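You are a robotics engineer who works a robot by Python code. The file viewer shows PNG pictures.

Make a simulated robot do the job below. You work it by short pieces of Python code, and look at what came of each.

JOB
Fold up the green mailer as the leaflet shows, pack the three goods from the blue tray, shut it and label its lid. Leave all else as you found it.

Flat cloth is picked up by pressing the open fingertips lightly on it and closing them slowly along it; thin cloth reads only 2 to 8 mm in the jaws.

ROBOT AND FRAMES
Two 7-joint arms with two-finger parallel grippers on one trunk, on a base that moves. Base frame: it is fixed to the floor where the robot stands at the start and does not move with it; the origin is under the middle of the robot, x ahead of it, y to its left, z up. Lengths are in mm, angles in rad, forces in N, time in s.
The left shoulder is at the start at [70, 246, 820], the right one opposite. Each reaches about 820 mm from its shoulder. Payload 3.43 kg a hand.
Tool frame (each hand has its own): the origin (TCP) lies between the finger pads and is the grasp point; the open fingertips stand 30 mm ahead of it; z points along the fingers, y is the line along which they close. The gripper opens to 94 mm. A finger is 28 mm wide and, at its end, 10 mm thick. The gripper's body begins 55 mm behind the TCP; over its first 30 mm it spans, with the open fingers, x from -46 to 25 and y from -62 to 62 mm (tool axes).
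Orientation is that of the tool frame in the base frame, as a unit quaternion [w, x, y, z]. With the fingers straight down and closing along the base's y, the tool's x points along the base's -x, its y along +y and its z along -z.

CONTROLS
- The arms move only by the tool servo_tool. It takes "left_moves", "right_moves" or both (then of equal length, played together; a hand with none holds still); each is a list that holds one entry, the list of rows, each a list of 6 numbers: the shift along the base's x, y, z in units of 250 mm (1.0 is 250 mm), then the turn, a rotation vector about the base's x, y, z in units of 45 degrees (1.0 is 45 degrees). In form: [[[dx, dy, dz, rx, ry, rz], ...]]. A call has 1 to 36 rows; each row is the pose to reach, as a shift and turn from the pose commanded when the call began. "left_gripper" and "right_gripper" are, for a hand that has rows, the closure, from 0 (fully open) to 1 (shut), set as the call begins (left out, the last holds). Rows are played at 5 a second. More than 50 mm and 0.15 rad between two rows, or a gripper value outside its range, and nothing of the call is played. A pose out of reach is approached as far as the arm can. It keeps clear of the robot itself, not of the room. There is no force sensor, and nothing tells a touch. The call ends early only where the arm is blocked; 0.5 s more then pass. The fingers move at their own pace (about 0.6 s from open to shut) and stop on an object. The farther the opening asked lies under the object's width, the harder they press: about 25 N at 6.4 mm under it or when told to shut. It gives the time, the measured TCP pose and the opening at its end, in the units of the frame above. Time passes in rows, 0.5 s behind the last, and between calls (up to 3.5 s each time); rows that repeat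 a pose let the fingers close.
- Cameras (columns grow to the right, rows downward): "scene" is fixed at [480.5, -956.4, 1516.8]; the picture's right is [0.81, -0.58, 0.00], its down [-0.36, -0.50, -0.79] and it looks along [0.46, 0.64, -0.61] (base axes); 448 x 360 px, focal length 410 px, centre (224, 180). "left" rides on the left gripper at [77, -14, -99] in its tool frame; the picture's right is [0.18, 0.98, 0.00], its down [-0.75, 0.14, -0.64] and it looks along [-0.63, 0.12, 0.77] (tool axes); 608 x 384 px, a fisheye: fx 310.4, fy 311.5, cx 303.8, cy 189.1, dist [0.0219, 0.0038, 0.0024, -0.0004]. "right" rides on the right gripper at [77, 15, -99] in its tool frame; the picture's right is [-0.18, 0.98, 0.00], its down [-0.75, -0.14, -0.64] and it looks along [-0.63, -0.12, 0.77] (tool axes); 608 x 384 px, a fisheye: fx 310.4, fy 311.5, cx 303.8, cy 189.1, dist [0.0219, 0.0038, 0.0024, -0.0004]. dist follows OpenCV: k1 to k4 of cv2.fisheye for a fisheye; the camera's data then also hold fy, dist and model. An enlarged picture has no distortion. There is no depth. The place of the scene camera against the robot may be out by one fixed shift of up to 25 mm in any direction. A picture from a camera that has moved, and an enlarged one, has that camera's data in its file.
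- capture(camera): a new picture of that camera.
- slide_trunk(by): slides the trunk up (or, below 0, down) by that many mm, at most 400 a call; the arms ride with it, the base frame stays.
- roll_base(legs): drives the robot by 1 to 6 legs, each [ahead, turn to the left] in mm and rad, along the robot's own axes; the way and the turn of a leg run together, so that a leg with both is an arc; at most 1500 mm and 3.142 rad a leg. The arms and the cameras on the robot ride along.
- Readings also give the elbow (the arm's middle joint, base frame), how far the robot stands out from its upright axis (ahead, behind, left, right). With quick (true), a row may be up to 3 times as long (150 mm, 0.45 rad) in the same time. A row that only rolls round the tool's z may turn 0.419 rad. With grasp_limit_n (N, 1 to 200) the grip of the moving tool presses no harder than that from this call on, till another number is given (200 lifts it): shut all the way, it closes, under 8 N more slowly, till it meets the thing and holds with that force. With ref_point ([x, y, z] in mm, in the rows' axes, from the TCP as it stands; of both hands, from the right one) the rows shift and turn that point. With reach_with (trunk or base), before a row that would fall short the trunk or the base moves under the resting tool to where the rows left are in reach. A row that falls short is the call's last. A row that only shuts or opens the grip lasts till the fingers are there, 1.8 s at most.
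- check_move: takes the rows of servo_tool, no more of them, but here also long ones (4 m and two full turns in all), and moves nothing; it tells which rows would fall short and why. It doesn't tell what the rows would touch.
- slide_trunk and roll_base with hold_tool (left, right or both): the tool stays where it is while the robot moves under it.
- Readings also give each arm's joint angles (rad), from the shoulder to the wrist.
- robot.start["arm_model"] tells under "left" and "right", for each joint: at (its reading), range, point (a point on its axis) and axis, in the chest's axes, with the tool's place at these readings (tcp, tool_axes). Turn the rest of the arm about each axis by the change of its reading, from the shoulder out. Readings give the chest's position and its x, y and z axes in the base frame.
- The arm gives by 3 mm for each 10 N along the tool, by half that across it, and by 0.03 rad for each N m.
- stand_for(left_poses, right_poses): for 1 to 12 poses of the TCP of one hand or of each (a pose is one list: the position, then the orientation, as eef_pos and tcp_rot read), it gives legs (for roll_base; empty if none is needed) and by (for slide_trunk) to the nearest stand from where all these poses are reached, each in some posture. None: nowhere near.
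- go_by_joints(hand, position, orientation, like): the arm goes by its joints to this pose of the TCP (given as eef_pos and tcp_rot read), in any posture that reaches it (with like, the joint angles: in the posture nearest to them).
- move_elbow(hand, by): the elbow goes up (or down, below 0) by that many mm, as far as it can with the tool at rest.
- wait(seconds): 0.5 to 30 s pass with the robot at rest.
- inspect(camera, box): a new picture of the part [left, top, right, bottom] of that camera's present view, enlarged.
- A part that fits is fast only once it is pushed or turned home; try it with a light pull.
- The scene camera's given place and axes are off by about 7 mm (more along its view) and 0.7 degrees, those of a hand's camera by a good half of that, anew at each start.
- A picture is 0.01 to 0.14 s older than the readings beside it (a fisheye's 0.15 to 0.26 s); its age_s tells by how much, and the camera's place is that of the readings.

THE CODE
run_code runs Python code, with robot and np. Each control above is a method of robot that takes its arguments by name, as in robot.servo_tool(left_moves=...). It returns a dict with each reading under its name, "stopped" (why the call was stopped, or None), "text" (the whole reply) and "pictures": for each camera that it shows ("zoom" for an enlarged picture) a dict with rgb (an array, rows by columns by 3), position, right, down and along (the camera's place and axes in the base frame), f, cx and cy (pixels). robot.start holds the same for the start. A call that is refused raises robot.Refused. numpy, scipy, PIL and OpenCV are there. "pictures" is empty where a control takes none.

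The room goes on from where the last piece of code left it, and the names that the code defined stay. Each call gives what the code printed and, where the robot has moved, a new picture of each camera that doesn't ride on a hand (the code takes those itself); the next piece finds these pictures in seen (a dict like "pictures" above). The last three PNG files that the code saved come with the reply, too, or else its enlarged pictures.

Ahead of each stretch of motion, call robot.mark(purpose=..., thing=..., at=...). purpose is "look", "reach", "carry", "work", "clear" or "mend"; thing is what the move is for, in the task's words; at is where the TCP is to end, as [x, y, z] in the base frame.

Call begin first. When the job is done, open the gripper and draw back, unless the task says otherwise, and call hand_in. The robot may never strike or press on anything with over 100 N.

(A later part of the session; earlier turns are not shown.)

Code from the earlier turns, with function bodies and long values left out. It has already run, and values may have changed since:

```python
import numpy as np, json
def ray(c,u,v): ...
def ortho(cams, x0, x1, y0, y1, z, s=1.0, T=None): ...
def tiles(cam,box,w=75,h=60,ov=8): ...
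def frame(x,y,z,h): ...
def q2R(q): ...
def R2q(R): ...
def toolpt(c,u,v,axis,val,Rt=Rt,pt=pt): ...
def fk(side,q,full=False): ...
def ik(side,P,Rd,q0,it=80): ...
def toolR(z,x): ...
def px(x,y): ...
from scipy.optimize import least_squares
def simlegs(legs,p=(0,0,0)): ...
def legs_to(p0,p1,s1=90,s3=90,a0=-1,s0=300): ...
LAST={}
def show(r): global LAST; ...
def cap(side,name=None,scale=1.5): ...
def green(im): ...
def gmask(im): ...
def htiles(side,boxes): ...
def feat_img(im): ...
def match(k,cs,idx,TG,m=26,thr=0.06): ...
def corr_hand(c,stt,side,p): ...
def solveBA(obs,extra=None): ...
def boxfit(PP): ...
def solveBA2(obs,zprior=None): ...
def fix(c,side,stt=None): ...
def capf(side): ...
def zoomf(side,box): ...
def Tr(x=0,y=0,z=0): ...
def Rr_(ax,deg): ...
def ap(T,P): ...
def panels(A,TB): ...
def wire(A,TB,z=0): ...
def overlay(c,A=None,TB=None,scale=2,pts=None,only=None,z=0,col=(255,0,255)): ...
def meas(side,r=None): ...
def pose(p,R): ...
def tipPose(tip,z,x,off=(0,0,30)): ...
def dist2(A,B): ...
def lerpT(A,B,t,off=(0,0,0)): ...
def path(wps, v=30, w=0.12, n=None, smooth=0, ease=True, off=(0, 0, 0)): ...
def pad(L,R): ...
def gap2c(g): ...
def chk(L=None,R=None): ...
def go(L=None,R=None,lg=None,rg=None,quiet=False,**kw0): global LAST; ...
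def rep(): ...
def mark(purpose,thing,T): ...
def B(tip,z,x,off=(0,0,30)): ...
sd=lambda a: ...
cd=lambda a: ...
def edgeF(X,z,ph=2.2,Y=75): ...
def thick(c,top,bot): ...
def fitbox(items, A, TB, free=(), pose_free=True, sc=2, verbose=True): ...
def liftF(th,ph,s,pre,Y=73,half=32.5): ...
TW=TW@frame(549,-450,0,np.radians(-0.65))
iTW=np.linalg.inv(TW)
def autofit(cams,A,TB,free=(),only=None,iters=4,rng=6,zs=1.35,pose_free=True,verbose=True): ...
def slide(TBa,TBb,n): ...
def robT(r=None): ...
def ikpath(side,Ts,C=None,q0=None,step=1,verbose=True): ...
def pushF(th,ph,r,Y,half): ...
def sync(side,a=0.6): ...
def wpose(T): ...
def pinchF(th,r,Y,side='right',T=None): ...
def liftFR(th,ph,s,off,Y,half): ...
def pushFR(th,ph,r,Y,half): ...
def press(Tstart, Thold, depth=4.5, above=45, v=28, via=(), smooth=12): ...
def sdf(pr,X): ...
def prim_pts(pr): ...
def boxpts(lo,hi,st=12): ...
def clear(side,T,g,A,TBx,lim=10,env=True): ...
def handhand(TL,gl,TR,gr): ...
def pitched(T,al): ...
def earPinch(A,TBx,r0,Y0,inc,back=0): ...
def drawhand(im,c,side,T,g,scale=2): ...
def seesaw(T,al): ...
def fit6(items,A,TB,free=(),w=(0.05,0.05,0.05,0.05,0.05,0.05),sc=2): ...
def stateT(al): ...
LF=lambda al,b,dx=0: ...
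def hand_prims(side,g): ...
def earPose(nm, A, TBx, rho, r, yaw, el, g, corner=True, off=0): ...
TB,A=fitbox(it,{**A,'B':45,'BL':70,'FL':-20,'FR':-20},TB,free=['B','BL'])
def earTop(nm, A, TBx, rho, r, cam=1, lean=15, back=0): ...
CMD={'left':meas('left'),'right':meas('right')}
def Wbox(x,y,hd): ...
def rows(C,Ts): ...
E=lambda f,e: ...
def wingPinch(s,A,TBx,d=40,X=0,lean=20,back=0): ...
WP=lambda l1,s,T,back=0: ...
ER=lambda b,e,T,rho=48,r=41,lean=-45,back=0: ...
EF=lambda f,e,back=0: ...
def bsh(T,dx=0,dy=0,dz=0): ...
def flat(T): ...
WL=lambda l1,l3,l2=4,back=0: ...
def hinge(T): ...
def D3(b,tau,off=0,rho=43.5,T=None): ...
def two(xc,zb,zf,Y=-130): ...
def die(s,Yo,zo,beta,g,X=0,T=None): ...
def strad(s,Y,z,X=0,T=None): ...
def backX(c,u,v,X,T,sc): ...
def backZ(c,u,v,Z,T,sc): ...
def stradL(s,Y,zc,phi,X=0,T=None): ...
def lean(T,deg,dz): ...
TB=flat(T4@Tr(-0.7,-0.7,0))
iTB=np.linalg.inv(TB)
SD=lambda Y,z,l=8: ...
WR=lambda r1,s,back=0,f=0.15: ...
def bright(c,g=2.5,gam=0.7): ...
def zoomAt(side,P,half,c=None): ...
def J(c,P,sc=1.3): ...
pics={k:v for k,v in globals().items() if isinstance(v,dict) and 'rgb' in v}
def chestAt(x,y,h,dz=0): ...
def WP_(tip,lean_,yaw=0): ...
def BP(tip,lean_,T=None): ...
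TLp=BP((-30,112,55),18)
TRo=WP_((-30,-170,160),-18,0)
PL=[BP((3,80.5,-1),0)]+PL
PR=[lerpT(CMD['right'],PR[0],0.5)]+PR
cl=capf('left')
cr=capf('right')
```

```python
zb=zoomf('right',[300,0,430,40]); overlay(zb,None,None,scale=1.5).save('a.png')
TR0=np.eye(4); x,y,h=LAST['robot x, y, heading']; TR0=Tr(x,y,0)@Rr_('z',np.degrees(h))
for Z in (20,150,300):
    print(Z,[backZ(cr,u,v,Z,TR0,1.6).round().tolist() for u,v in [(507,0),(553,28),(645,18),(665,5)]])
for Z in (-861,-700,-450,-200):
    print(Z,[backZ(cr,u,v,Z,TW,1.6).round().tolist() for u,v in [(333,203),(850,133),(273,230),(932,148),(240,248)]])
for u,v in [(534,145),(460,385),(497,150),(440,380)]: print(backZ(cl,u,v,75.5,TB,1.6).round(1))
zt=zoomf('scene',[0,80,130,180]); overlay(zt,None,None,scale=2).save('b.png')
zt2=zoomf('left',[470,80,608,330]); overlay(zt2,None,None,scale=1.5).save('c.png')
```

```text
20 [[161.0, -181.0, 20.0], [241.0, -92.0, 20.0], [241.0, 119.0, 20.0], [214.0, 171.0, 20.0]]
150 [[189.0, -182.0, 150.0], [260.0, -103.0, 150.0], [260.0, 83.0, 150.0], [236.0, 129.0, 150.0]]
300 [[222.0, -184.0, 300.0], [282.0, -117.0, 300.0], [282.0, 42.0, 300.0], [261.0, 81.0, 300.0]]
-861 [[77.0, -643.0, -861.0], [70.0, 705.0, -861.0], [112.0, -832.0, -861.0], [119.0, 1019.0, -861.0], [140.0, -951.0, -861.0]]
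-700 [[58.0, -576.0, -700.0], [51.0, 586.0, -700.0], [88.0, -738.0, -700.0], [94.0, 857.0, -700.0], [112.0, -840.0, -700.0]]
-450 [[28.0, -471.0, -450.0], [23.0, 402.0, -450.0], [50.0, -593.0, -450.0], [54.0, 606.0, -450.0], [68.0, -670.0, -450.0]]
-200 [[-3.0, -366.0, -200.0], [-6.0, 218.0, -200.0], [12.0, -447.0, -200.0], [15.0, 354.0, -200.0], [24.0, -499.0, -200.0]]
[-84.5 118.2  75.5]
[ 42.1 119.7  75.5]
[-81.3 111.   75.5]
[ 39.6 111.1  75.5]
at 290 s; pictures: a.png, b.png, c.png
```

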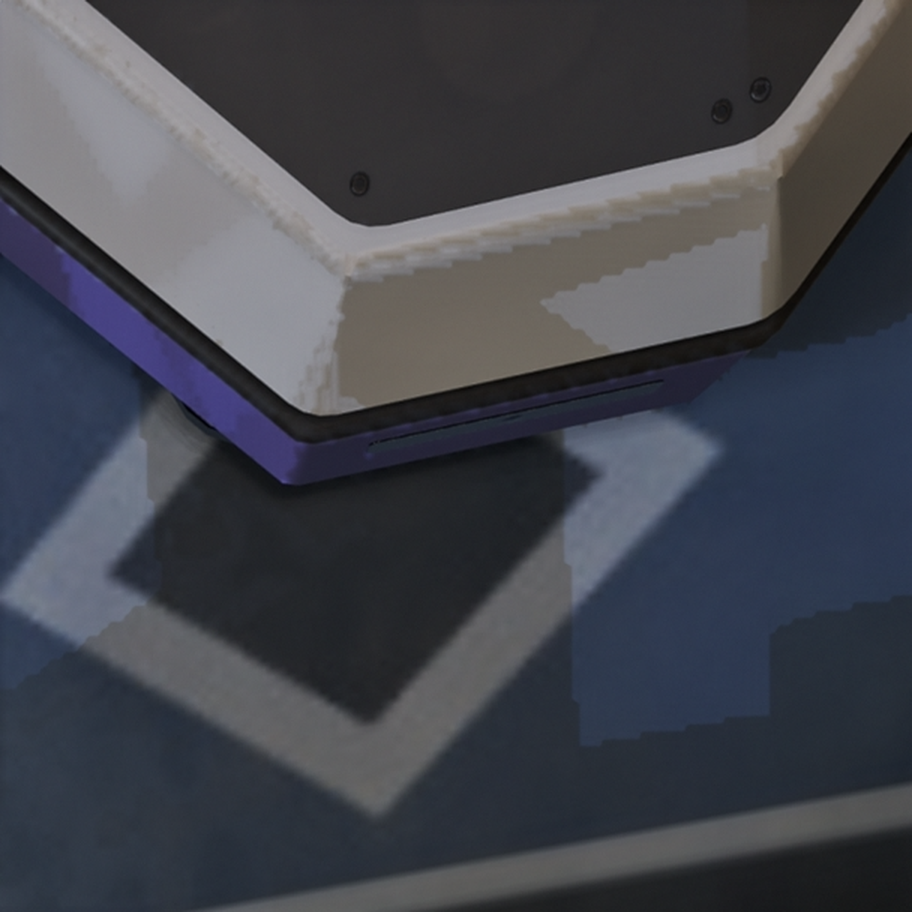

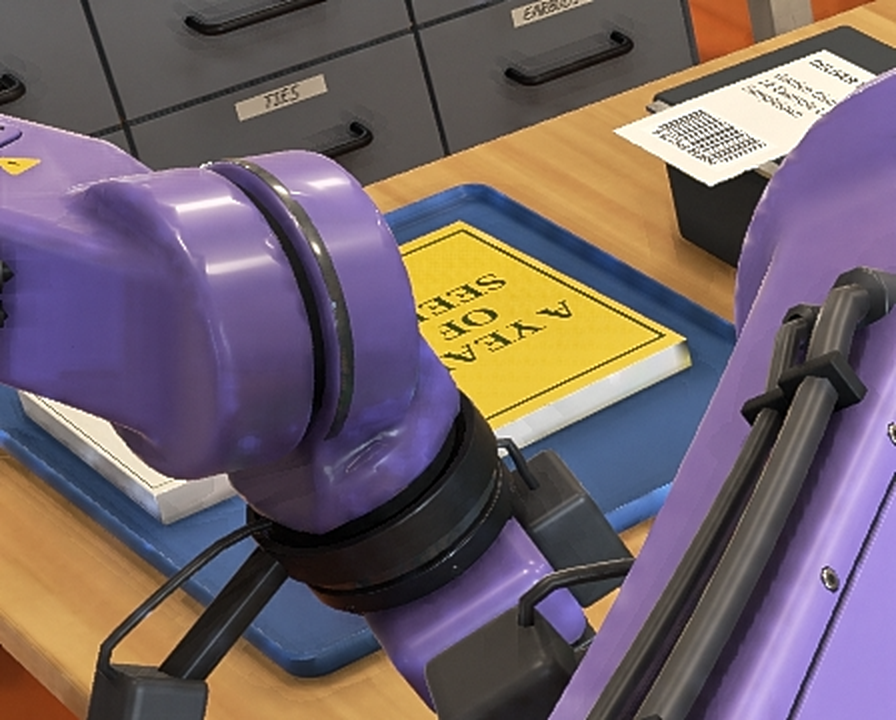

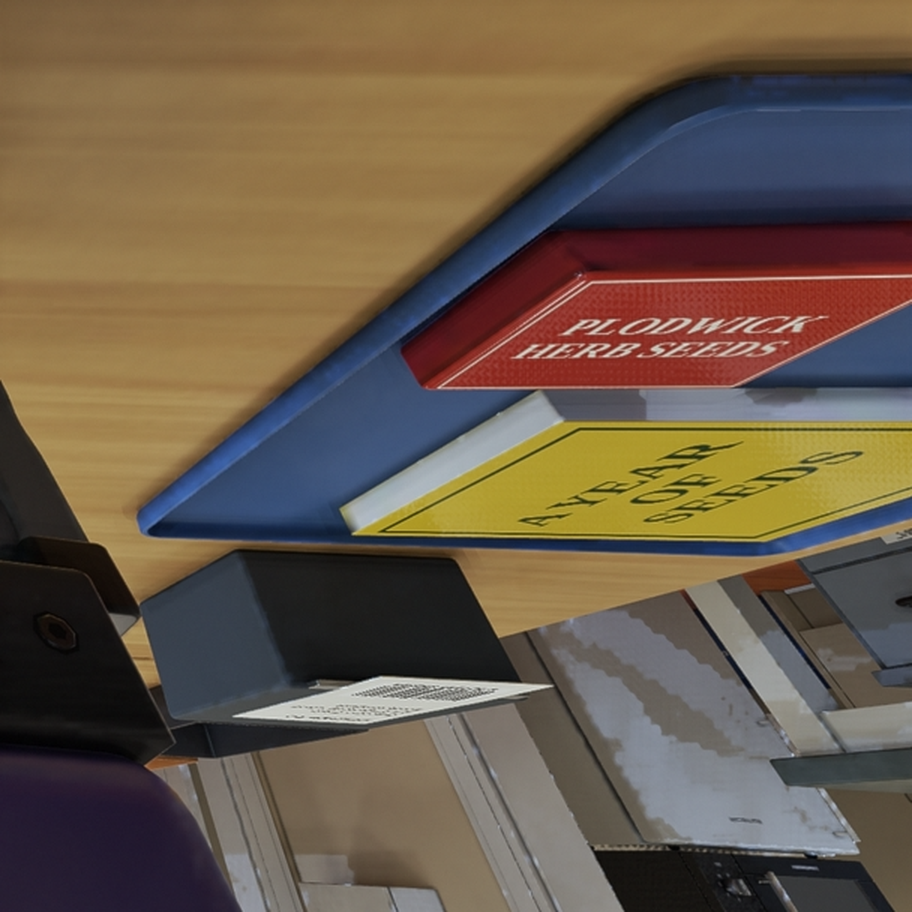

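```python
TB=TB@Tr(y=-2.7); iTB=np.linalg.inv(TB)
Tg=BP((-30,117.7,55),18)
TBn=TW@Tr(240,150,2.7)
G=np.linalg.inv(TB)@Tg
Ps=[Tr(z=min(1.0,0.5*(i+1)))@T@G for i,T in enumerate(path([TB,TBn],v=22,w=0.05))]
print(len(Ps)); chk([Tg]+Ps)
q,o=ikpath('left',Ps,verbose=False); print(o[-1],q)
go([Tg,Tg,Tg,Tg],lg=0,grasp_limit_n=18)
```

```text
13
check: every row is in reach
[0.   0.   0.9  0.29] [ 2.04  0.5   1.09  1.13 -0.82 -1.51  0.98]
  left tip(box) [-30.3  117.92  54.88] err [-0.33  0.21 -0.13] deg [-0.02 -0.06  0.13] gap 47.8 q [ 2.24  0.42  1.04  1.65 -0.82 -1.35  1.24]
  right tip(box) [ -68.83 -177.48  155.34] err [ 2.4   1.37 -1.93] deg [ 0.14 -0.18 -0.03] gap 0.1 q [ 2.38  0.65  1.    1.47  0.16 -2.4   1.61]
at 291 s; pictures: scene
```

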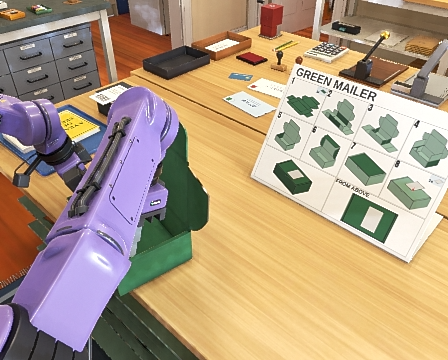

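```python
r=go([Tg],lg=0,quiet=True); g=r['left_finger_gap']; print('gap',g)
if 5<g<14:
    Gm=np.linalg.inv(TB)@meas('left')
    mark('carry','green mailer',Ps[-1])
    go(Ps)
    TB=flat(meas('left')@np.linalg.inv(Gm)); iTB=np.linalg.inv(TB); print(wpose(TB))
zs=zoomf('scene',[70,60,280,250]); cl=capf('left')
overlay(zs,A,TB,scale=2.2,only=['lid','tuck','DL','DR','R1','F','B','R2']).save('a.png')
overlay(cl,A,TB,scale=1.6,only=['base','L2','F','B']).save('b.png')
```

```text
gap 8.9
  left tip(box) [ 74.81 299.82  55.95] err [ 0.44  1.42 -0.03] deg [-0.06  0.09 -0.49] gap 8.8 q [ 2.03  0.43  1.    1.03 -0.74 -1.46  0.89]
  right tip(box) [ -68.93 -177.48  155.34] err [ 2.3   1.37 -1.93] deg [ 0.14 -0.18 -0.03] gap 0.1 q [ 2.38  0.65  1.    1.47  0.16 -2.4   1.61]
(array([238.4, 150.9,   2.7]), -0.13)
at 297 s; pictures: scene, a.png, b.png
```

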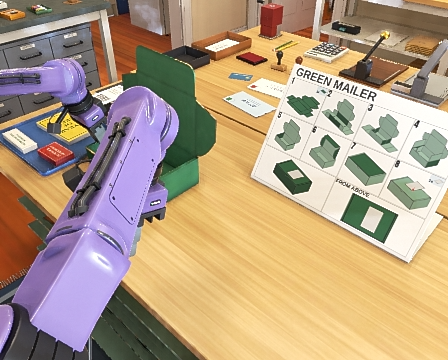

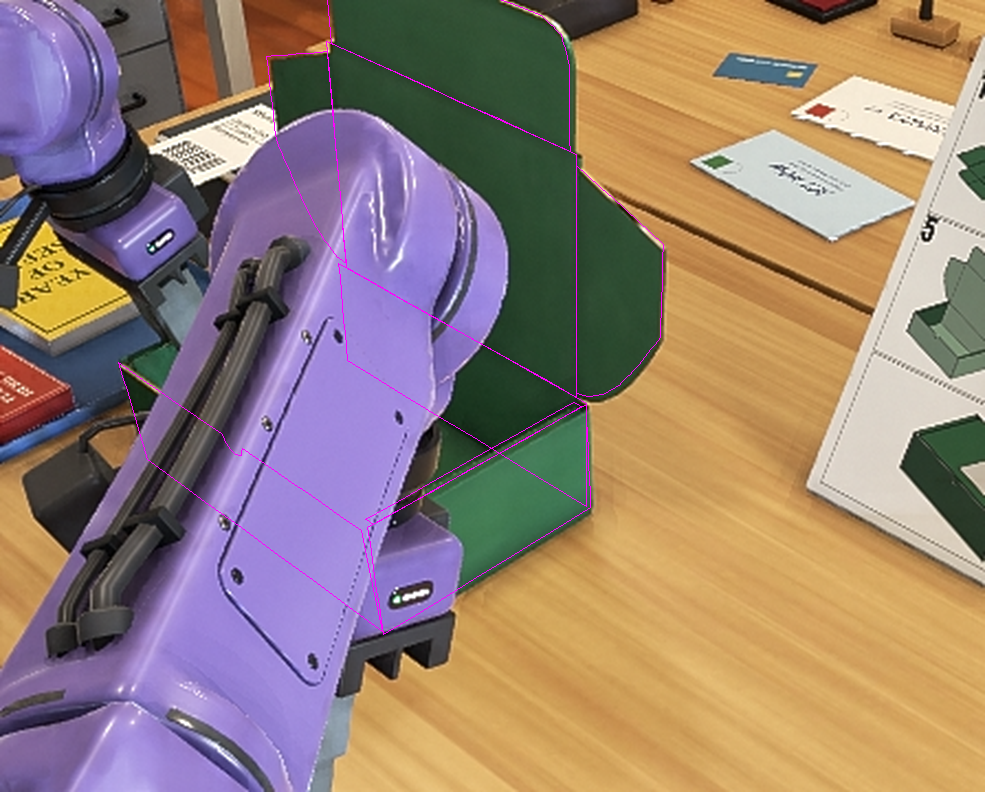

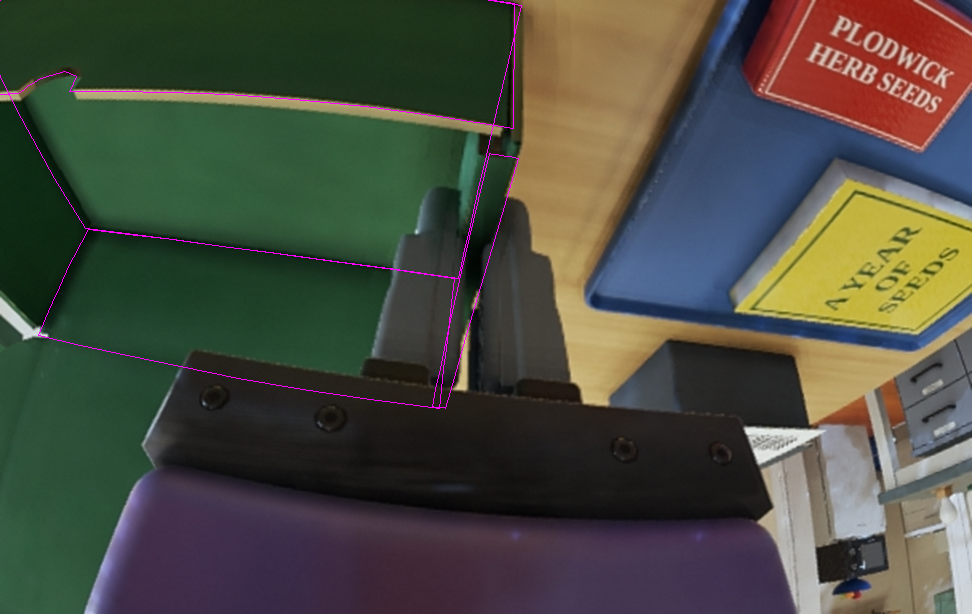

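```python
gS=zoomf('scene',[0,95,110,185]); overlay(gS,None,None,scale=2).save('a.png')
gL=zoomf('left',[440,70,608,238]); overlay(gL,None,None,scale=1.5).save('b.png')
gL2=zoomf('left',[440,0,608,120]); overlay(gL2,None,None,scale=1.5).save('c.png')
```

```text
at 297 s; pictures: a.png, b.png, c.png
```

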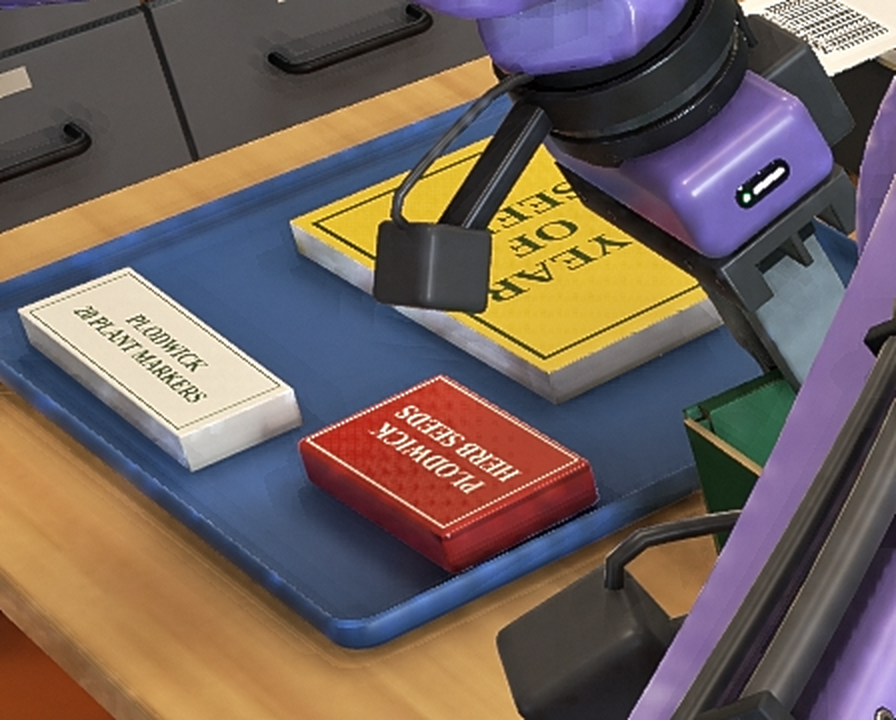

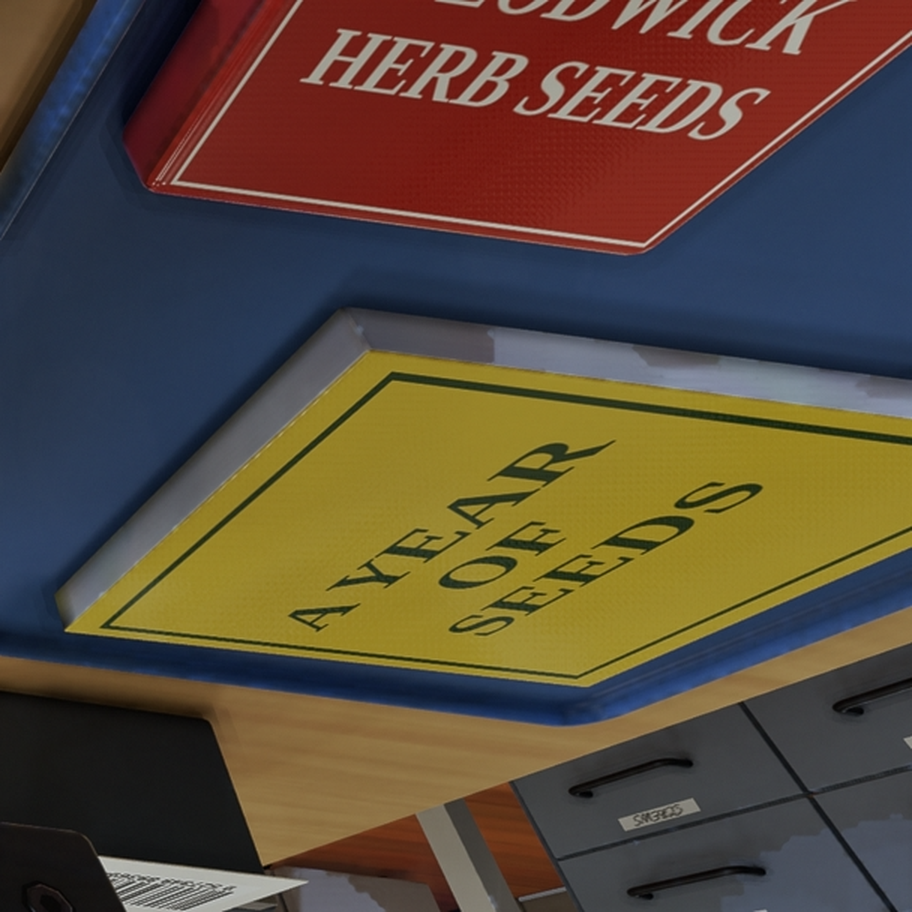

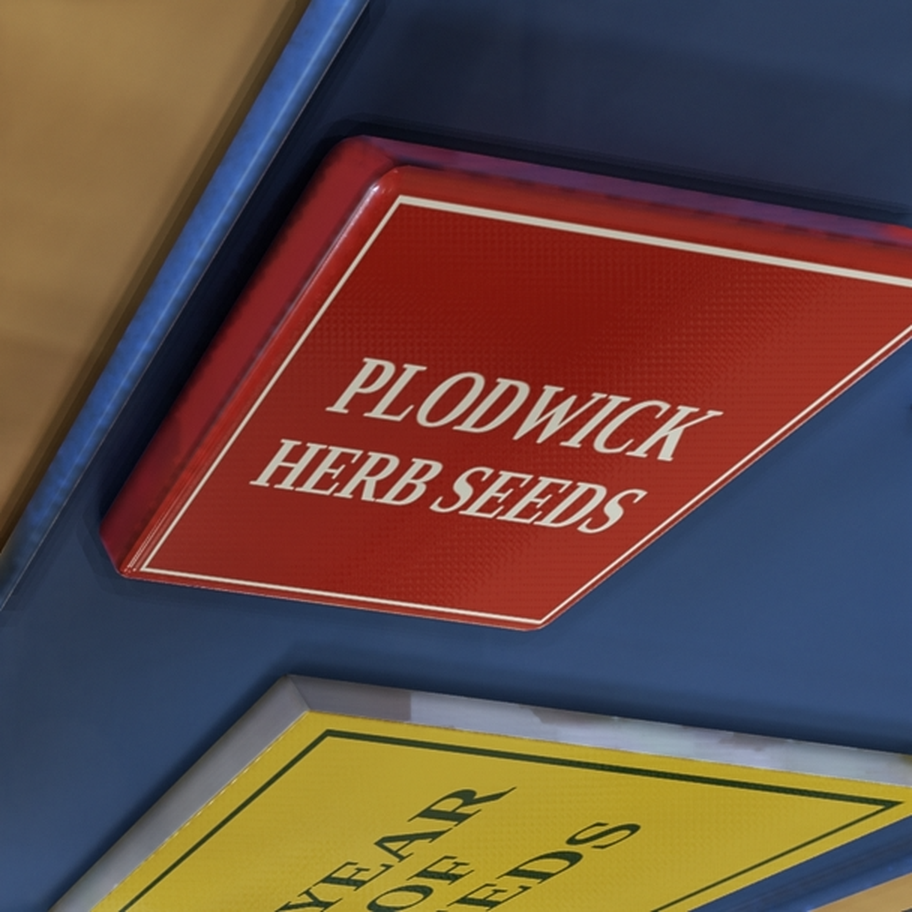

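```python
CN=dict(FR=(-1,-1),FL=(-1,1),BR=(1,-1),BL=(1,1))
def fitcub(items,v0,fixz=None,wz=1.0):
    def res(v):
        T=TW@Tr(v[0],v[1],v[2])@Rr_('z',v[3]); r=[]
        for c,sc,uv,cn,top in items:
            o,d=ray(c,uv[0]/sc,uv[1]/sc); p=ap(T,(CN[cn][0]*v[4]/2,CN[cn][1]*v[5]/2,top*v[6])); r+=list(np.cross(p-o,d))
        if fixz is not None: r.append((v[2]-fixz)*wz)
        return np.array(r)
    s=least_squares(res,v0); print('x,y,z0,yaw,dx,dy,h',s.x.round(1),'res',np.linalg.norm(s.fun[:3*len(items)].reshape(-1,3),axis=1).round(1)); return s.x
bk=[(gS,2,(290,221),'FL',1),(gS,2,(296,251),'FL',0),(gS,2,(553,374),'FR',1),(gS,2,(558,403),'FR',0),(zt,2,(461,221),'BL',1),(zt,2,(687,338),'BR',1),(zt,2,(692,365),'BR',0),
    (gL,1.5,(369,350),'FR',1),(gL,1.5,(346,309),'FR',0),(gL,1.5,(65,631),'BR',1),(gL,1.5,(55,596),'BR',0),(gL,1.5,(588,687),'BL',1),
    (zt2,1.5,(560,422),'FR',1),(zt2,1.5,(540,390),'FR',0),(zt2,1.5,(353,534),'BR',1),(zt2,1.5,(340,507),'BR',0)]
BOOK=fitcub(bk,[240,510,2,0,107,168,19],2,0.3)
fitcub(bk[:7],[240,510,2,0,107,168,19],2,10); fitcub(bk[7:12],[240,510,2,0,107,168,19],2,10)
rd=[(gS,2,(296,441),'FL',1),(gS,2,(441,374),'BL',1),(gS,2,(595,461),'BR',1),(gS,2,(447,540),'FR',1),(gS,2,(452,573),'FR',0),(gS,2,(601,497),'BR',0),(gL2,1.5,(392,163),'FR',1),(gL2,1.5,(117,576),'BR',1),(gL2,1.5,(542,633),'BL',1),(gL2,1.5,(355,130),'FR',0),(gL2,1.5,(96,532),'BR',0)]
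RED=fitcub(rd,[140,410,2,0,60,87,25],2,0.3)
wh=[(gS,2,(17,310),'FL',1),(gS,2,(130,267),'BL',1),(gS,2,(294,393),'BR',1),(gS,2,(184,441),'FR',1),(gS,2,(193,472),'FR',0),(gS,2,(302,423),'BR',0),(gS,2,(26,340),'FL',0)]
WHITE=fitcub(wh,[100,540,2,0,42,122,22],2,10)
for u,v in [(340,625),(120,490),(600,530)]: print('tray rim',backZ(gS,u,v,13,TW,2).round())
print('tray far corner',backZ(zt,465,185,13,TW,2).round(),backZ(gL,590,722,13,TW,1.5).round())
```

```text
x,y,z0,yaw,dx,dy,h [231.  510.2   0.4   4.  108.1 170.   13.1] res [0.2 1.2 1.1 0.3 0.6 0.5 1.  0.8 1.1 0.9 1.1 1.4 0.2 0.5 0.7 1.2]
x,y,z0,yaw,dx,dy,h [229.4 507.2   2.    4.  107.5 170.   12.7] res [0.3 0.9 0.8 0.4 0.5 0.3 0.5]
x,y,z0,yaw,dx,dy,h [231.6 509.9   2.    3.5 107.4 171.4  12.5] res [0.2 0.2 0.1 0.1 0. ]
x,y,z0,yaw,dx,dy,h [129.7 398.8   1.6   3.8  57.8  91.1  13.9] res [0.5 1.  0.8 1.  0.9 0.7 0.4 0.7 0.7 0.8 0.8]
x,y,z0,yaw,dx,dy,h [ 91.7 535.8   2.    0.5  41.5 127.   12.6] res [0.1 0.9 0.3 0.8 0.4 0.8 0.8]
tray rim [ 58. 335.  13.]
tray rim [ 44. 461.  13.]
tray rim [143. 322.  13.]
tray far corner [299. 630.  13.] [301. 628.  13.]
at 297 s; pictures: none, as the robot has not moved
```

```python
def bookHands(Tb,lean_,half,zt,dx=0):
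    # Tb: frame at the book's bottom centre
    return [Tb@Tr(dx,sg*half,zt)@tipPose((0,0,0),(sd(lean_),0,-cd(lean_)),(-cd(lean_),0,-sd(lean_))) for sg in (1,-1)]
Tbook=TW@Tr(231,510,2)@Rr_('z',4)
qL=np.array(LAST['left_joint angles']); qR=np.array([2.1,0.1,1.0,1.3,-0.8,-1.5,2.0])
for ln in (12,):
  for st in [(-288,150,30),(-270,165,30),(-270,175,26),(-265,185,22),(-275,200,20)]:
    C=chestAt(*st); print(st,ln)
    for nm,Tb in (('book',Tbook),('up',TW@Tr(215,330,100)),('boxup',TB@Tr(5,0,100)),('box',TB@Tr(10,0,0))):
        o=[]
        for s,q,T in zip(('left','right'),(qL,qR),bookHands(Tb,ln,95,4)):
            X=np.linalg.inv(C)@T; qq,ep,er,mg,sv,pts=ik(s,X[:3,3],X[:3,:3],q,it=80)
            o.append(f"{s} e{ep:.1f} mg{mg:.2f} sv{sv:.2f} q2 {qq[1]:.2f} q4 {qq[3]:.2f} el{ap(iTW@C,pts[3]).round()}")
        print('  ',nm,*o)
```

```text
(-288, 150, 30) 12
   book left e0.0 mg0.73 sv0.26 q2 0.33 q4 1.00 el[-156.  589.  243.] right e0.0 mg0.53 sv0.32 q2 0.12 q4 1.26 el[122.  90. 285.]
   up left e0.0 mg0.56 sv0.30 q2 0.16 q4 1.19 el[-147.  536.  303.] right e0.0 mg0.51 sv0.44 q2 0.72 q4 1.88 el[118. -97. 325.]
   boxup left e0.0 mg0.08 sv0.21 q2 -0.32 q4 0.81 el[-92. 410. 278.] right e0.0 mg0.40 sv0.37 q2 1.38 q4 2.12 el[  86. -240.  209.]
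   box left e0.0 mg0.12 sv0.25 q2 -0.28 q4 0.96 el[-77. 431. 233.] right e0.0 mg0.28 sv0.41 q2 1.48 q4 2.23 el[  78. -253.  177.]
(-270, 165, 30) 12
   book left e0.0 mg0.79 sv0.30 q2 0.39 q4 1.17 el[-155.  616.  253.] right e0.0 mg0.57 sv0.35 q2 0.17 q4 1.40 el[140.  89. 297.]
   up left e0.0 mg0.59 sv0.33 q2 0.19 q4 1.30 el[-139.  558.  309.] right e0.0 mg0.49 sv0.46 q2 0.78 q4 1.97 el[134. -99. 321.]
   boxup left e0.0 mg0.11 sv0.24 q2 -0.29 q4 0.93 el[-79. 433. 288.] right e0.0 mg0.32 sv0.33 q2 1.45 q4 2.19 el[  94. -237.  194.]
   box left e0.0 mg0.14 sv0.28 q2 -0.26 q4 1.06 el[-62. 452. 241.] right e0.0 mg0.20 sv0.38 q2 1.56 q4 2.31 el[  80. -251.  163.]
(-270, 175, 26) 12
   book left e0.0 mg0.92 sv0.33 q2 0.51 q4 1.30 el[-153.  640.  258.] right e0.0 mg0.51 sv0.34 q2 0.11 q4 1.34 el[130.  89. 291.]
   up left e0.0 mg0.68 sv0.35 q2 0.28 q4 1.40 el[-130.  578.  313.] right e0.0 mg0.52 sv0.45 q2 0.71 q4 1.93 el[118. -97. 326.]
   boxup left e0.0 mg0.20 sv0.27 q2 -0.21 q4 1.03 el[-67. 451. 297.] right e0.0 mg0.37 sv0.38 q2 1.36 q4 2.15 el[  78. -238.  212.]
   box left e0.0 mg0.22 sv0.30 q2 -0.18 q4 1.15 el[-48. 467. 250.] right e0.0 mg0.25 sv0.41 q2 1.46 q4 2.26 el[  70. -250.  180.]
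(-265, 185, 22) 12
   book left e0.0 mg0.88 sv0.35 q2 0.65 q4 1.45 el[-149.  665.  260.] right e0.0 mg0.45 sv0.33 q2 0.05 q4 1.31 el[124.  89. 285.]
   up left e0.0 mg0.73 sv0.37 q2 0.38 q4 1.52 el[-117.  600.  316.] right e0.0 mg0.54 sv0.44 q2 0.64 q4 1.90 el[106. -95. 331.]
   boxup left e0.0 mg0.29 sv0.30 q2 -0.11 q4 1.15 el[-51. 471. 307.] right e0.0 mg0.40 sv0.41 q2 1.28 q4 2.12 el[  65. -238.  228.]
   box left e0.0 mg0.30 sv0.33 q2 -0.10 q4 1.26 el[-31. 484. 263.] right e0.0 mg0.28 sv0.44 q2 1.36 q4 2.23 el[  62. -248.  197.]
(-275, 200, 20) 12
   book left e0.0 mg0.87 sv0.36 q2 0.66 q4 1.47 el[-146.  678.  261.] right e0.0 mg0.45 sv0.33 q2 0.05 q4 1.29 el[112.  92. 282.]
   up left e0.0 mg0.72 sv0.37 q2 0.38 q4 1.51 el[-112.  608.  317.] right e0.0 mg0.56 sv0.44 q2 0.64 q4 1.87 el[ 89. -91. 328.]
   boxup left e0.0 mg0.27 sv0.29 q2 -0.13 q4 1.10 el[-49. 473. 304.] right e0.0 mg0.45 sv0.43 q2 1.25 q4 2.06 el[  44. -229.  232.]
   box left e0.0 mg0.28 sv0.32 q2 -0.12 q4 1.22 el[-29. 486. 260.] right e0.0 mg0.34 sv0.45 q2 1.33 q4 2.17 el[  43. -239.  202.]
at 297 s; pictures: none, as the robot has not moved
```

```python
x,y,h=LAST['robot x, y, heading']; Tcur=Tr(x,y,861)@Rr_('z',np.degrees(h)); print(wpose(Tcur))
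p0=np.r_[wpose(Tcur)[0][:2],np.radians(wpose(Tcur)[1])]
legs=[[15,np.radians(46)],[230,np.radians(-22)]]
p1=simlegs(legs,p0); print(p1[:2],np.degrees(p1[2]))
Tnew=TW@Tr(p1[0],p1[1],0)@Rr_('z',np.degrees(p1[2]))
HL,HR=bookHands(Tbook,12,112,115,-25)
M=Tcur@np.linalg.inv(Tnew); HLc,HRc=M@HL,M@HR
print(ap(iTW,ap(HLc,(0,0,30))),ap(iTW,ap(HRc,(0,0,30))))
up=Tr(z=32)@CMD['left']
PL1=path([CMD['left'],up],v=14); PL2=path([up,Tr(z=25)@up,HLc],v=22,w=0.12,smooth=15)
PR=path([CMD['right'],HRc],n=len(PL1)+len(PL2)+2)
print(len(PL1),len(PL2),[np.round(dist2(a,b),2) for a,b in zip(PR[:-1],PR[1:])][2:5])
PL2=path([up,Tr(z=25)@up,HLc],n=9,smooth=15); PR=path([CMD['right'],HRc],n=len(PL1)+9)
chk(PL1+PL2,PR)
print([handhand(a,30,b,0) for a,b in zip(PL1+PL2,PR)])
print([clear('left',a,30,A,TB,5) for a in PL1+PL2]); print([clear('right',a,0,A,TB,15) for a in PR])
```

```text
(array([-472.4,   41.6,    0. ]), 0.18)
[-272.14  179.05] 24.180000000000003
[136.64 253.13 117.  ] [ 60.03  42.64 117.  ]
3 5 [array([25.81,  0.07]), array([27.46,  0.07]), array([27.46,  0.07])]
check: every row is in reach
[329, 314, 296, 277, 255, 231, 208, 185, 163, 144, 126, 109]
[{}, {}, {}, {}, {}, {}, {}, {}, {}, {}, {}, {}]
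[{}, {}, {}, {}, {}, {}, {}, {}, {}, {}, {}, {}]
at 297 s; pictures: scene
```

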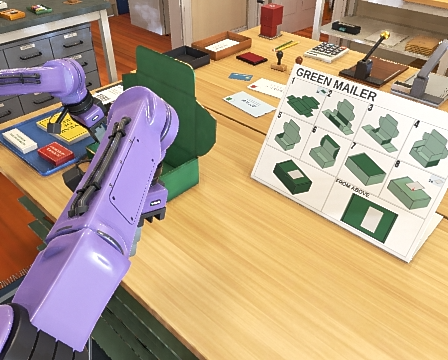

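```python
PL1=[Tr(z=-1)@CMD['left'],Tr(z=0)@CMD['left']]+PL1
PR=path([CMD['right'],HRc],n=len(PL1)+9)
mark('clear','green mailer',HLc)
go(PL1,PR[:len(PL1)],lg=32,quiet=True,grasp_limit_n=200)
mark('reach','yellow book',HLc)
go(PL2,PR[len(PL1):],lg=0)
cl=capf('left'); cr=capf('right')
overlay(cl,A,TB,scale=1.6,only=['base','L2','R2','F','B','lid','DL']).save('a.png')
overlay(cr,A,TB,scale=1.6,only=['base','L2','R2','F','B','lid','DR']).save('b.png')
```

```text
left tip(box) [-101.54  101.62  114.66] err [ 0.34 -0.45  0.36] deg [ 0.11 -0.13 -0.04] gap 0.2 q [ 2.17  0.56  1.09  1.25 -0.58 -1.71  0.74]
  right tip(box) [-176.42 -107.53  113.87] err [ 1.61  1.11 -0.44] deg [-0.03 -0.09  0.18] gap 0.1 q [ 2.25  0.12  1.12  1.28 -0.48 -1.74  1.88]
at 301 s; pictures: scene, a.png, b.png
```

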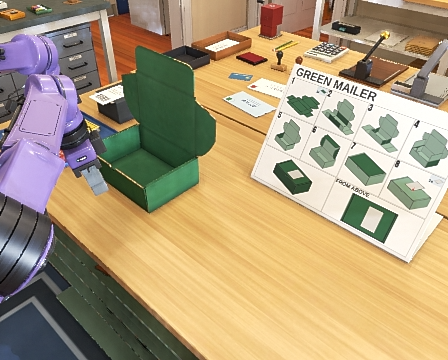

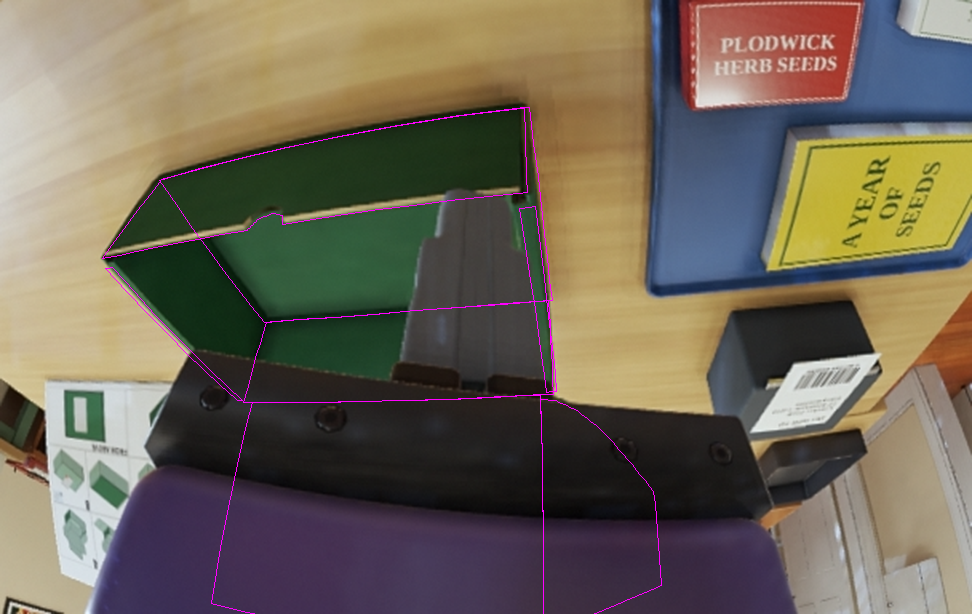

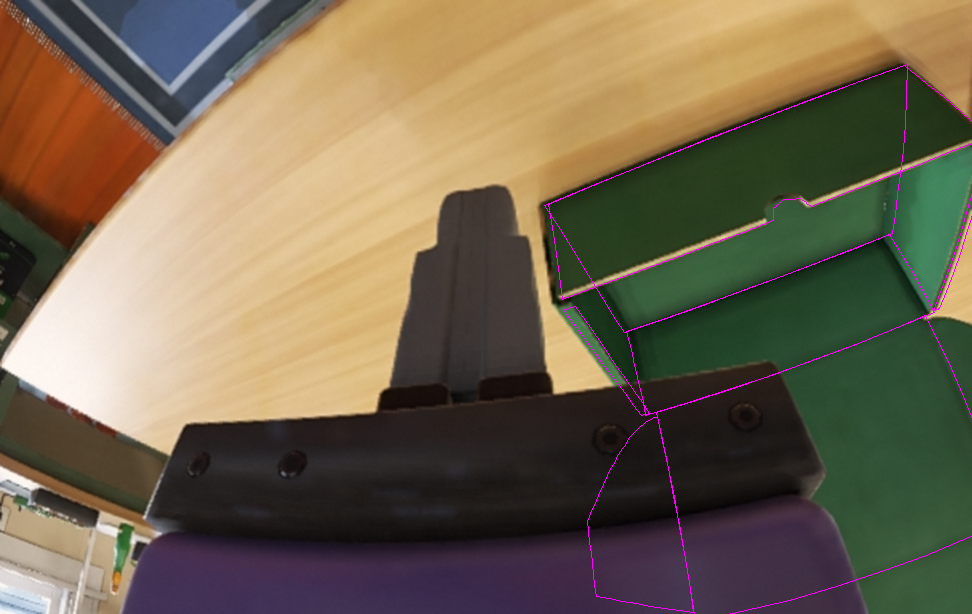

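```python
bS=zoomf('scene',[85,35,235,220]); overlay(bright(bS,1.2),None,None,scale=2.4).save('a.png')
labL1=zoomf('left',[450,190,570,290]); overlay(labL1,None,None,scale=1.5).save('b.png')
lf=zoomf('scene',[335,145,448,250]); overlay(lf,None,None,scale=2.2).save('c.png')
labS1=zoomf('scene',[80,72,150,128])
clA,crA=cl,cr
```

```text
at 301 s; pictures: a.png, b.png, c.png
```

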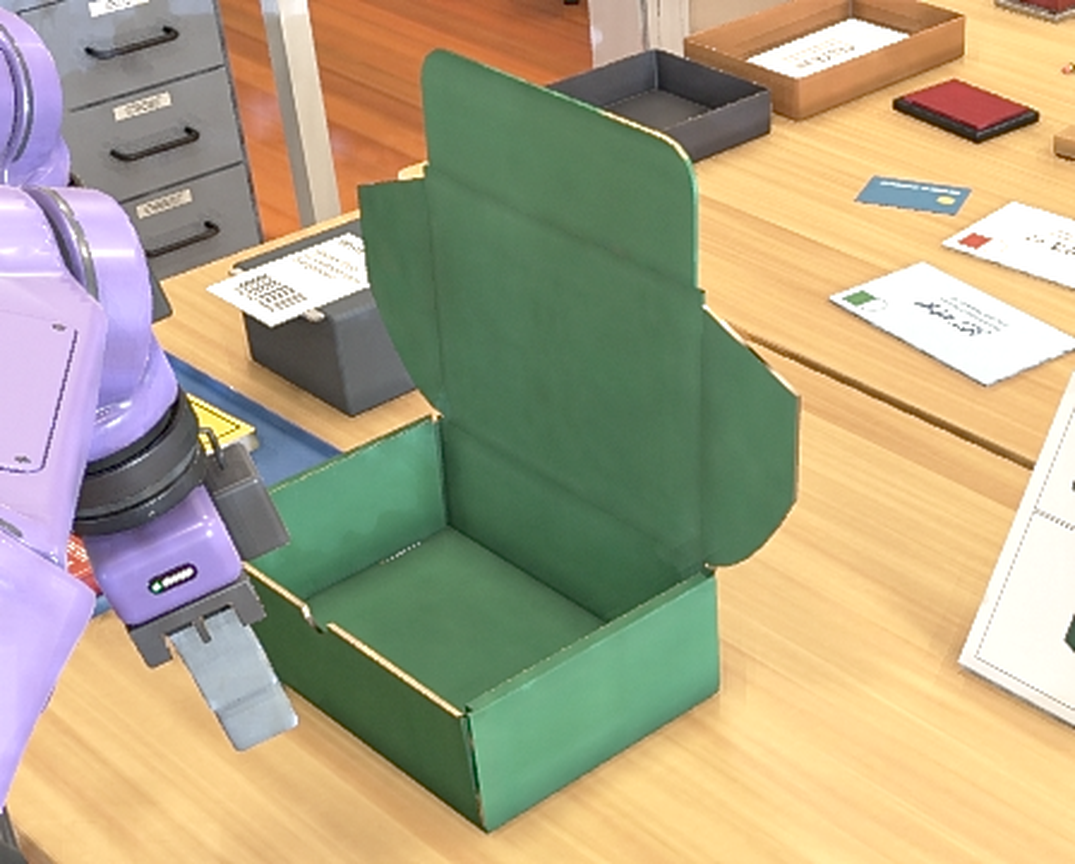

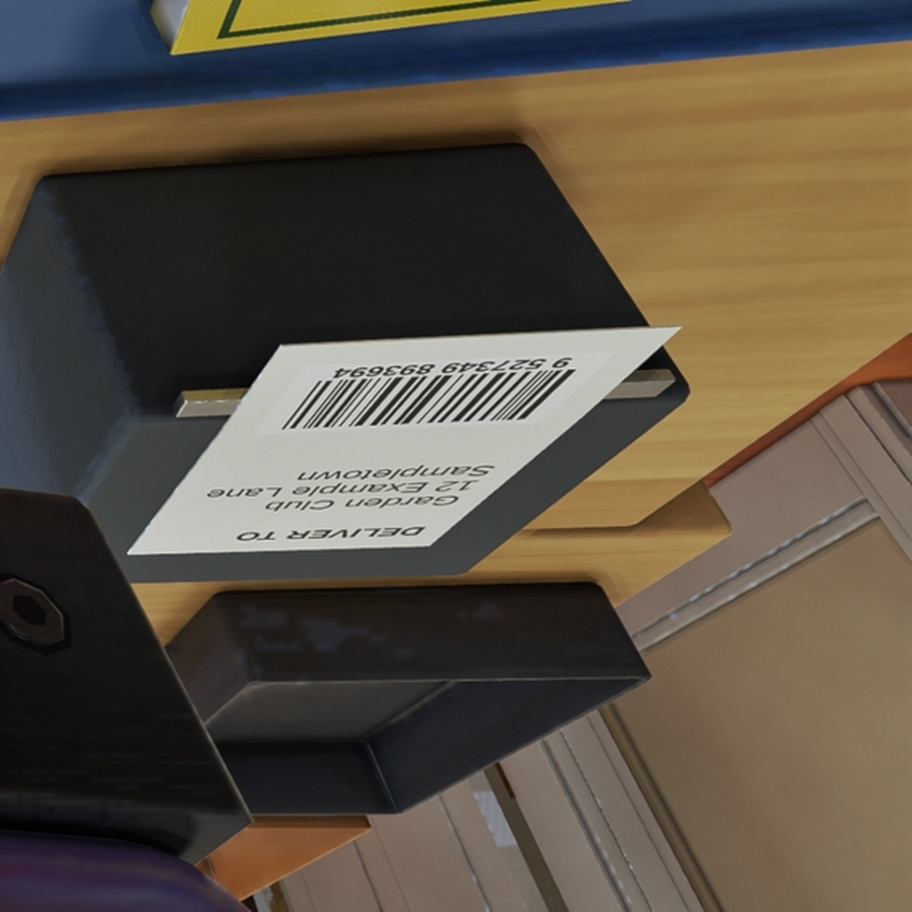

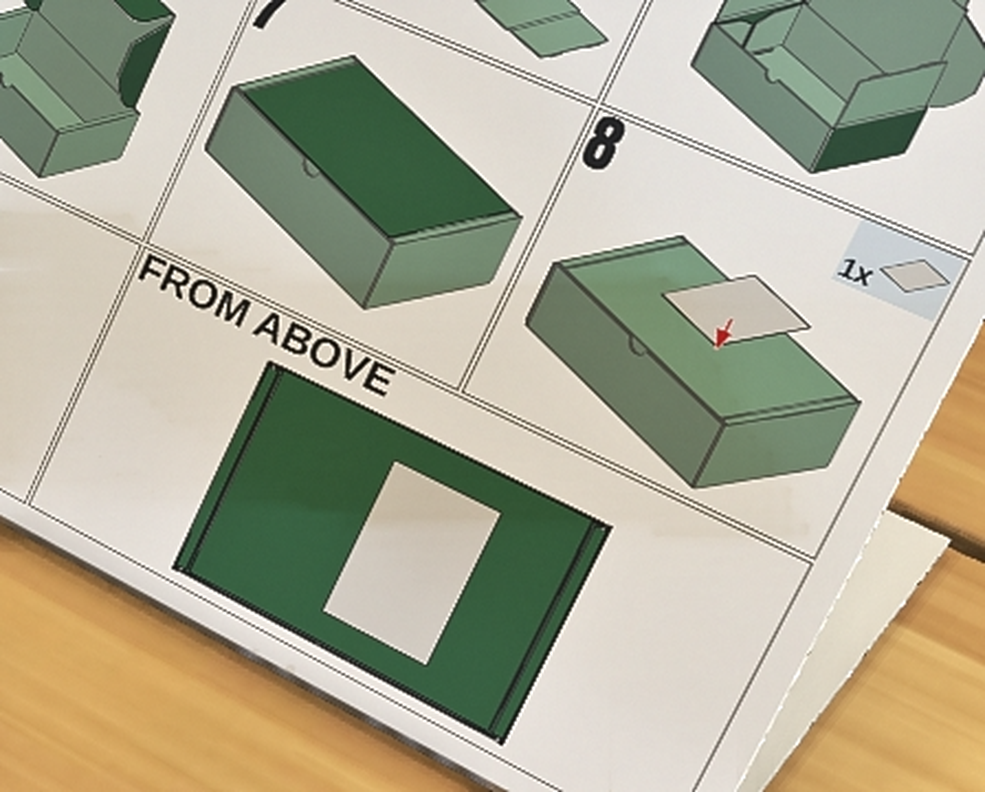

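```python
za=zoomAt('right',(41,114,0),20,cr); overlay(bright(za,2.5),None,None,scale=1.3).save('a.png')
sc=capf('scene'); zb=zoomAt('scene',(30,114,5),22,sc); overlay(bright(zb,1.5),None,None,scale=2).save('b.png')
zc=zoomAt('left',(41,-114,0),20,cl); overlay(bright(zc,3),None,None,scale=1.3).save('c.png')
```

```text
at 301 s; pictures: a.png, b.png, c.png
```

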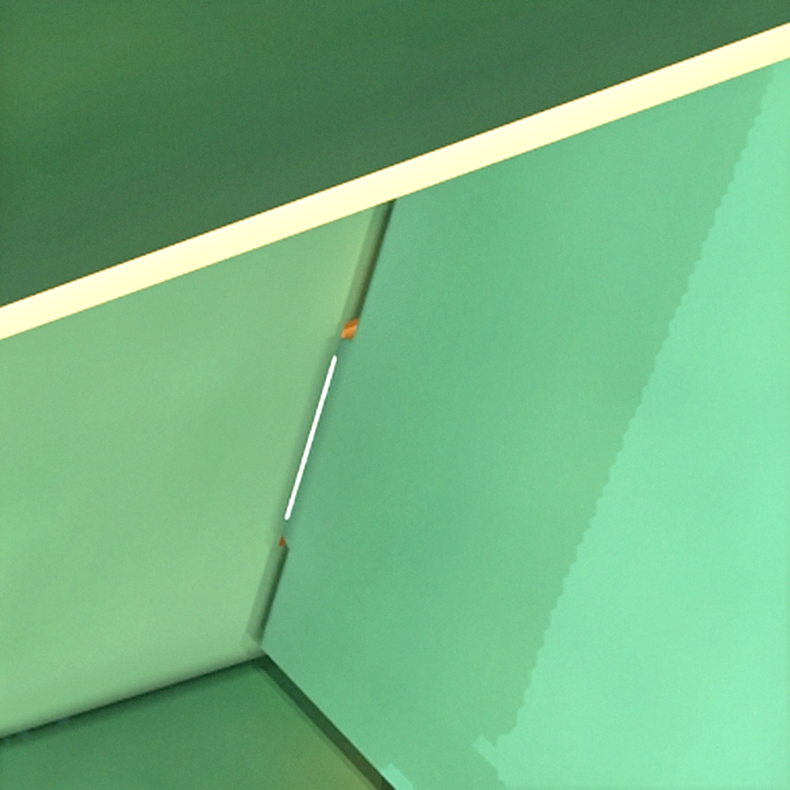

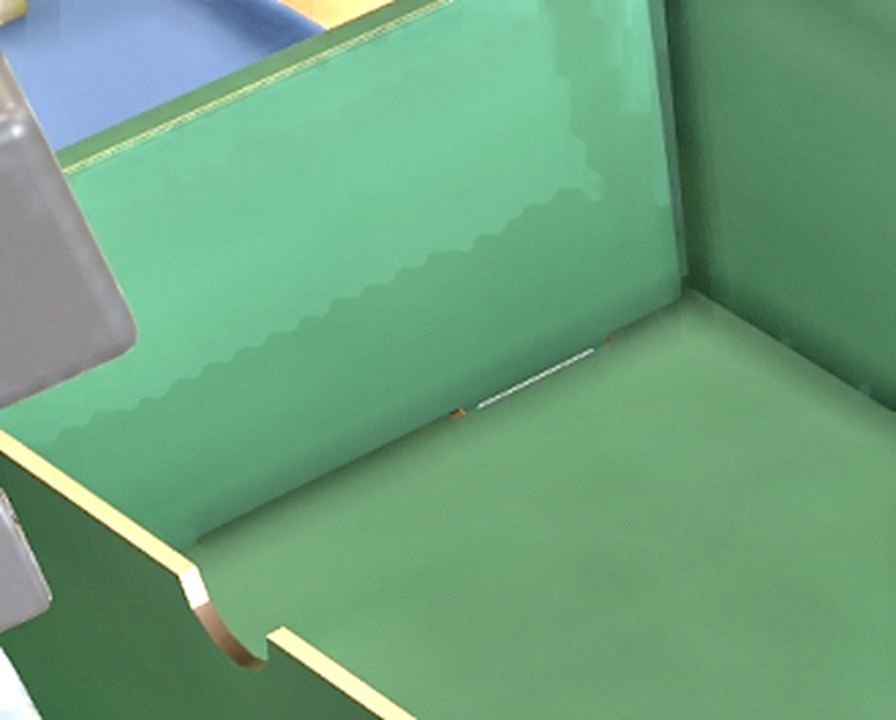

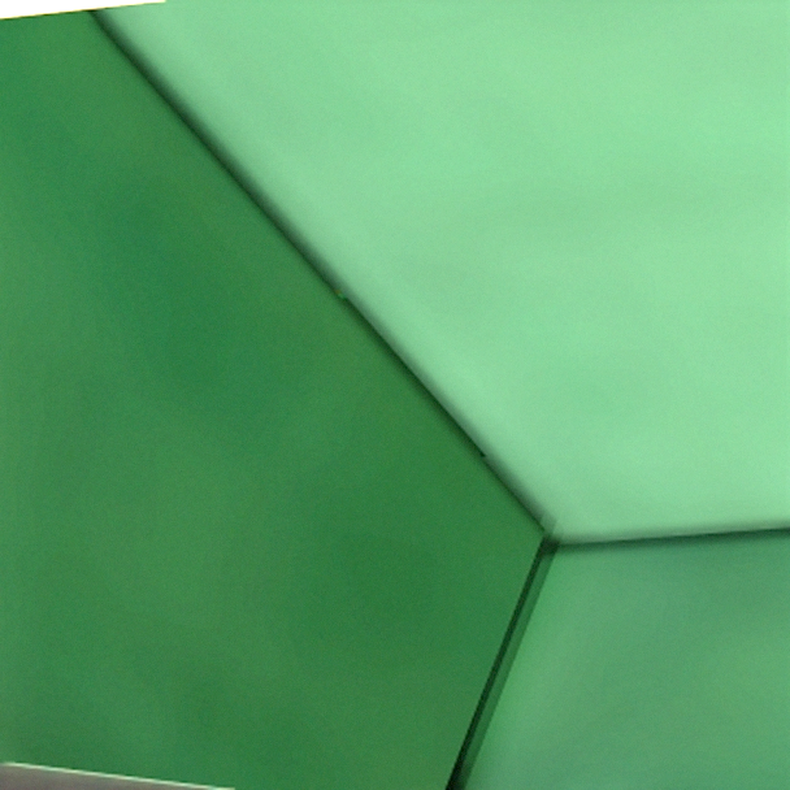

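```python
Th=BP((-42,122.8,84),10)
P=path([CMD['left'],BP((-55,120,102),10),Th],v=20,w=0.12,smooth=12)
chk(P); q,o=ikpath('left',[Th,BP((-42,122.8,62),10)])
mark('mend','left inner wall of the mailer',Th)
go(P,lg=12)
cl=capf('left'); z=zoomf('left',[220,60,370,210]); overlay(bright(z,1.6),None,None,scale=1.3).save('a.png')
```

```text
check: every row is in reach
left [ 2.09  0.39  0.99  0.94 -0.52 -1.72  0.93] err 0.0 0.0 mg 0.8 sv 0.24 wrist [650. 226. 135.] elbow [333. 335. 116.]
left [ 2.08  0.41  0.97  0.98 -0.55 -1.66  0.92] err 0.0 0.0 mg 0.81 sv 0.25 wrist [650. 226. 113.] elbow [334. 340. 111.]
  left tip(box) [-40.61 122.62  84.08] err [ 1.27 -0.02  0.06] deg [-0.27 -0.23 -0.23] gap 11.9 q [ 2.02  0.35  1.02  0.82 -0.52 -1.75  0.89]
  right tip(box) [-176.59 -107.33  114.06] err [ 1.43  1.25 -0.24] deg [ 0.09 -0.11  0.2 ] gap 0.1 q [ 2.25  0.12  1.13  1.28 -0.48 -1.74  1.88]
at 302 s; pictures: scene, a.png
```

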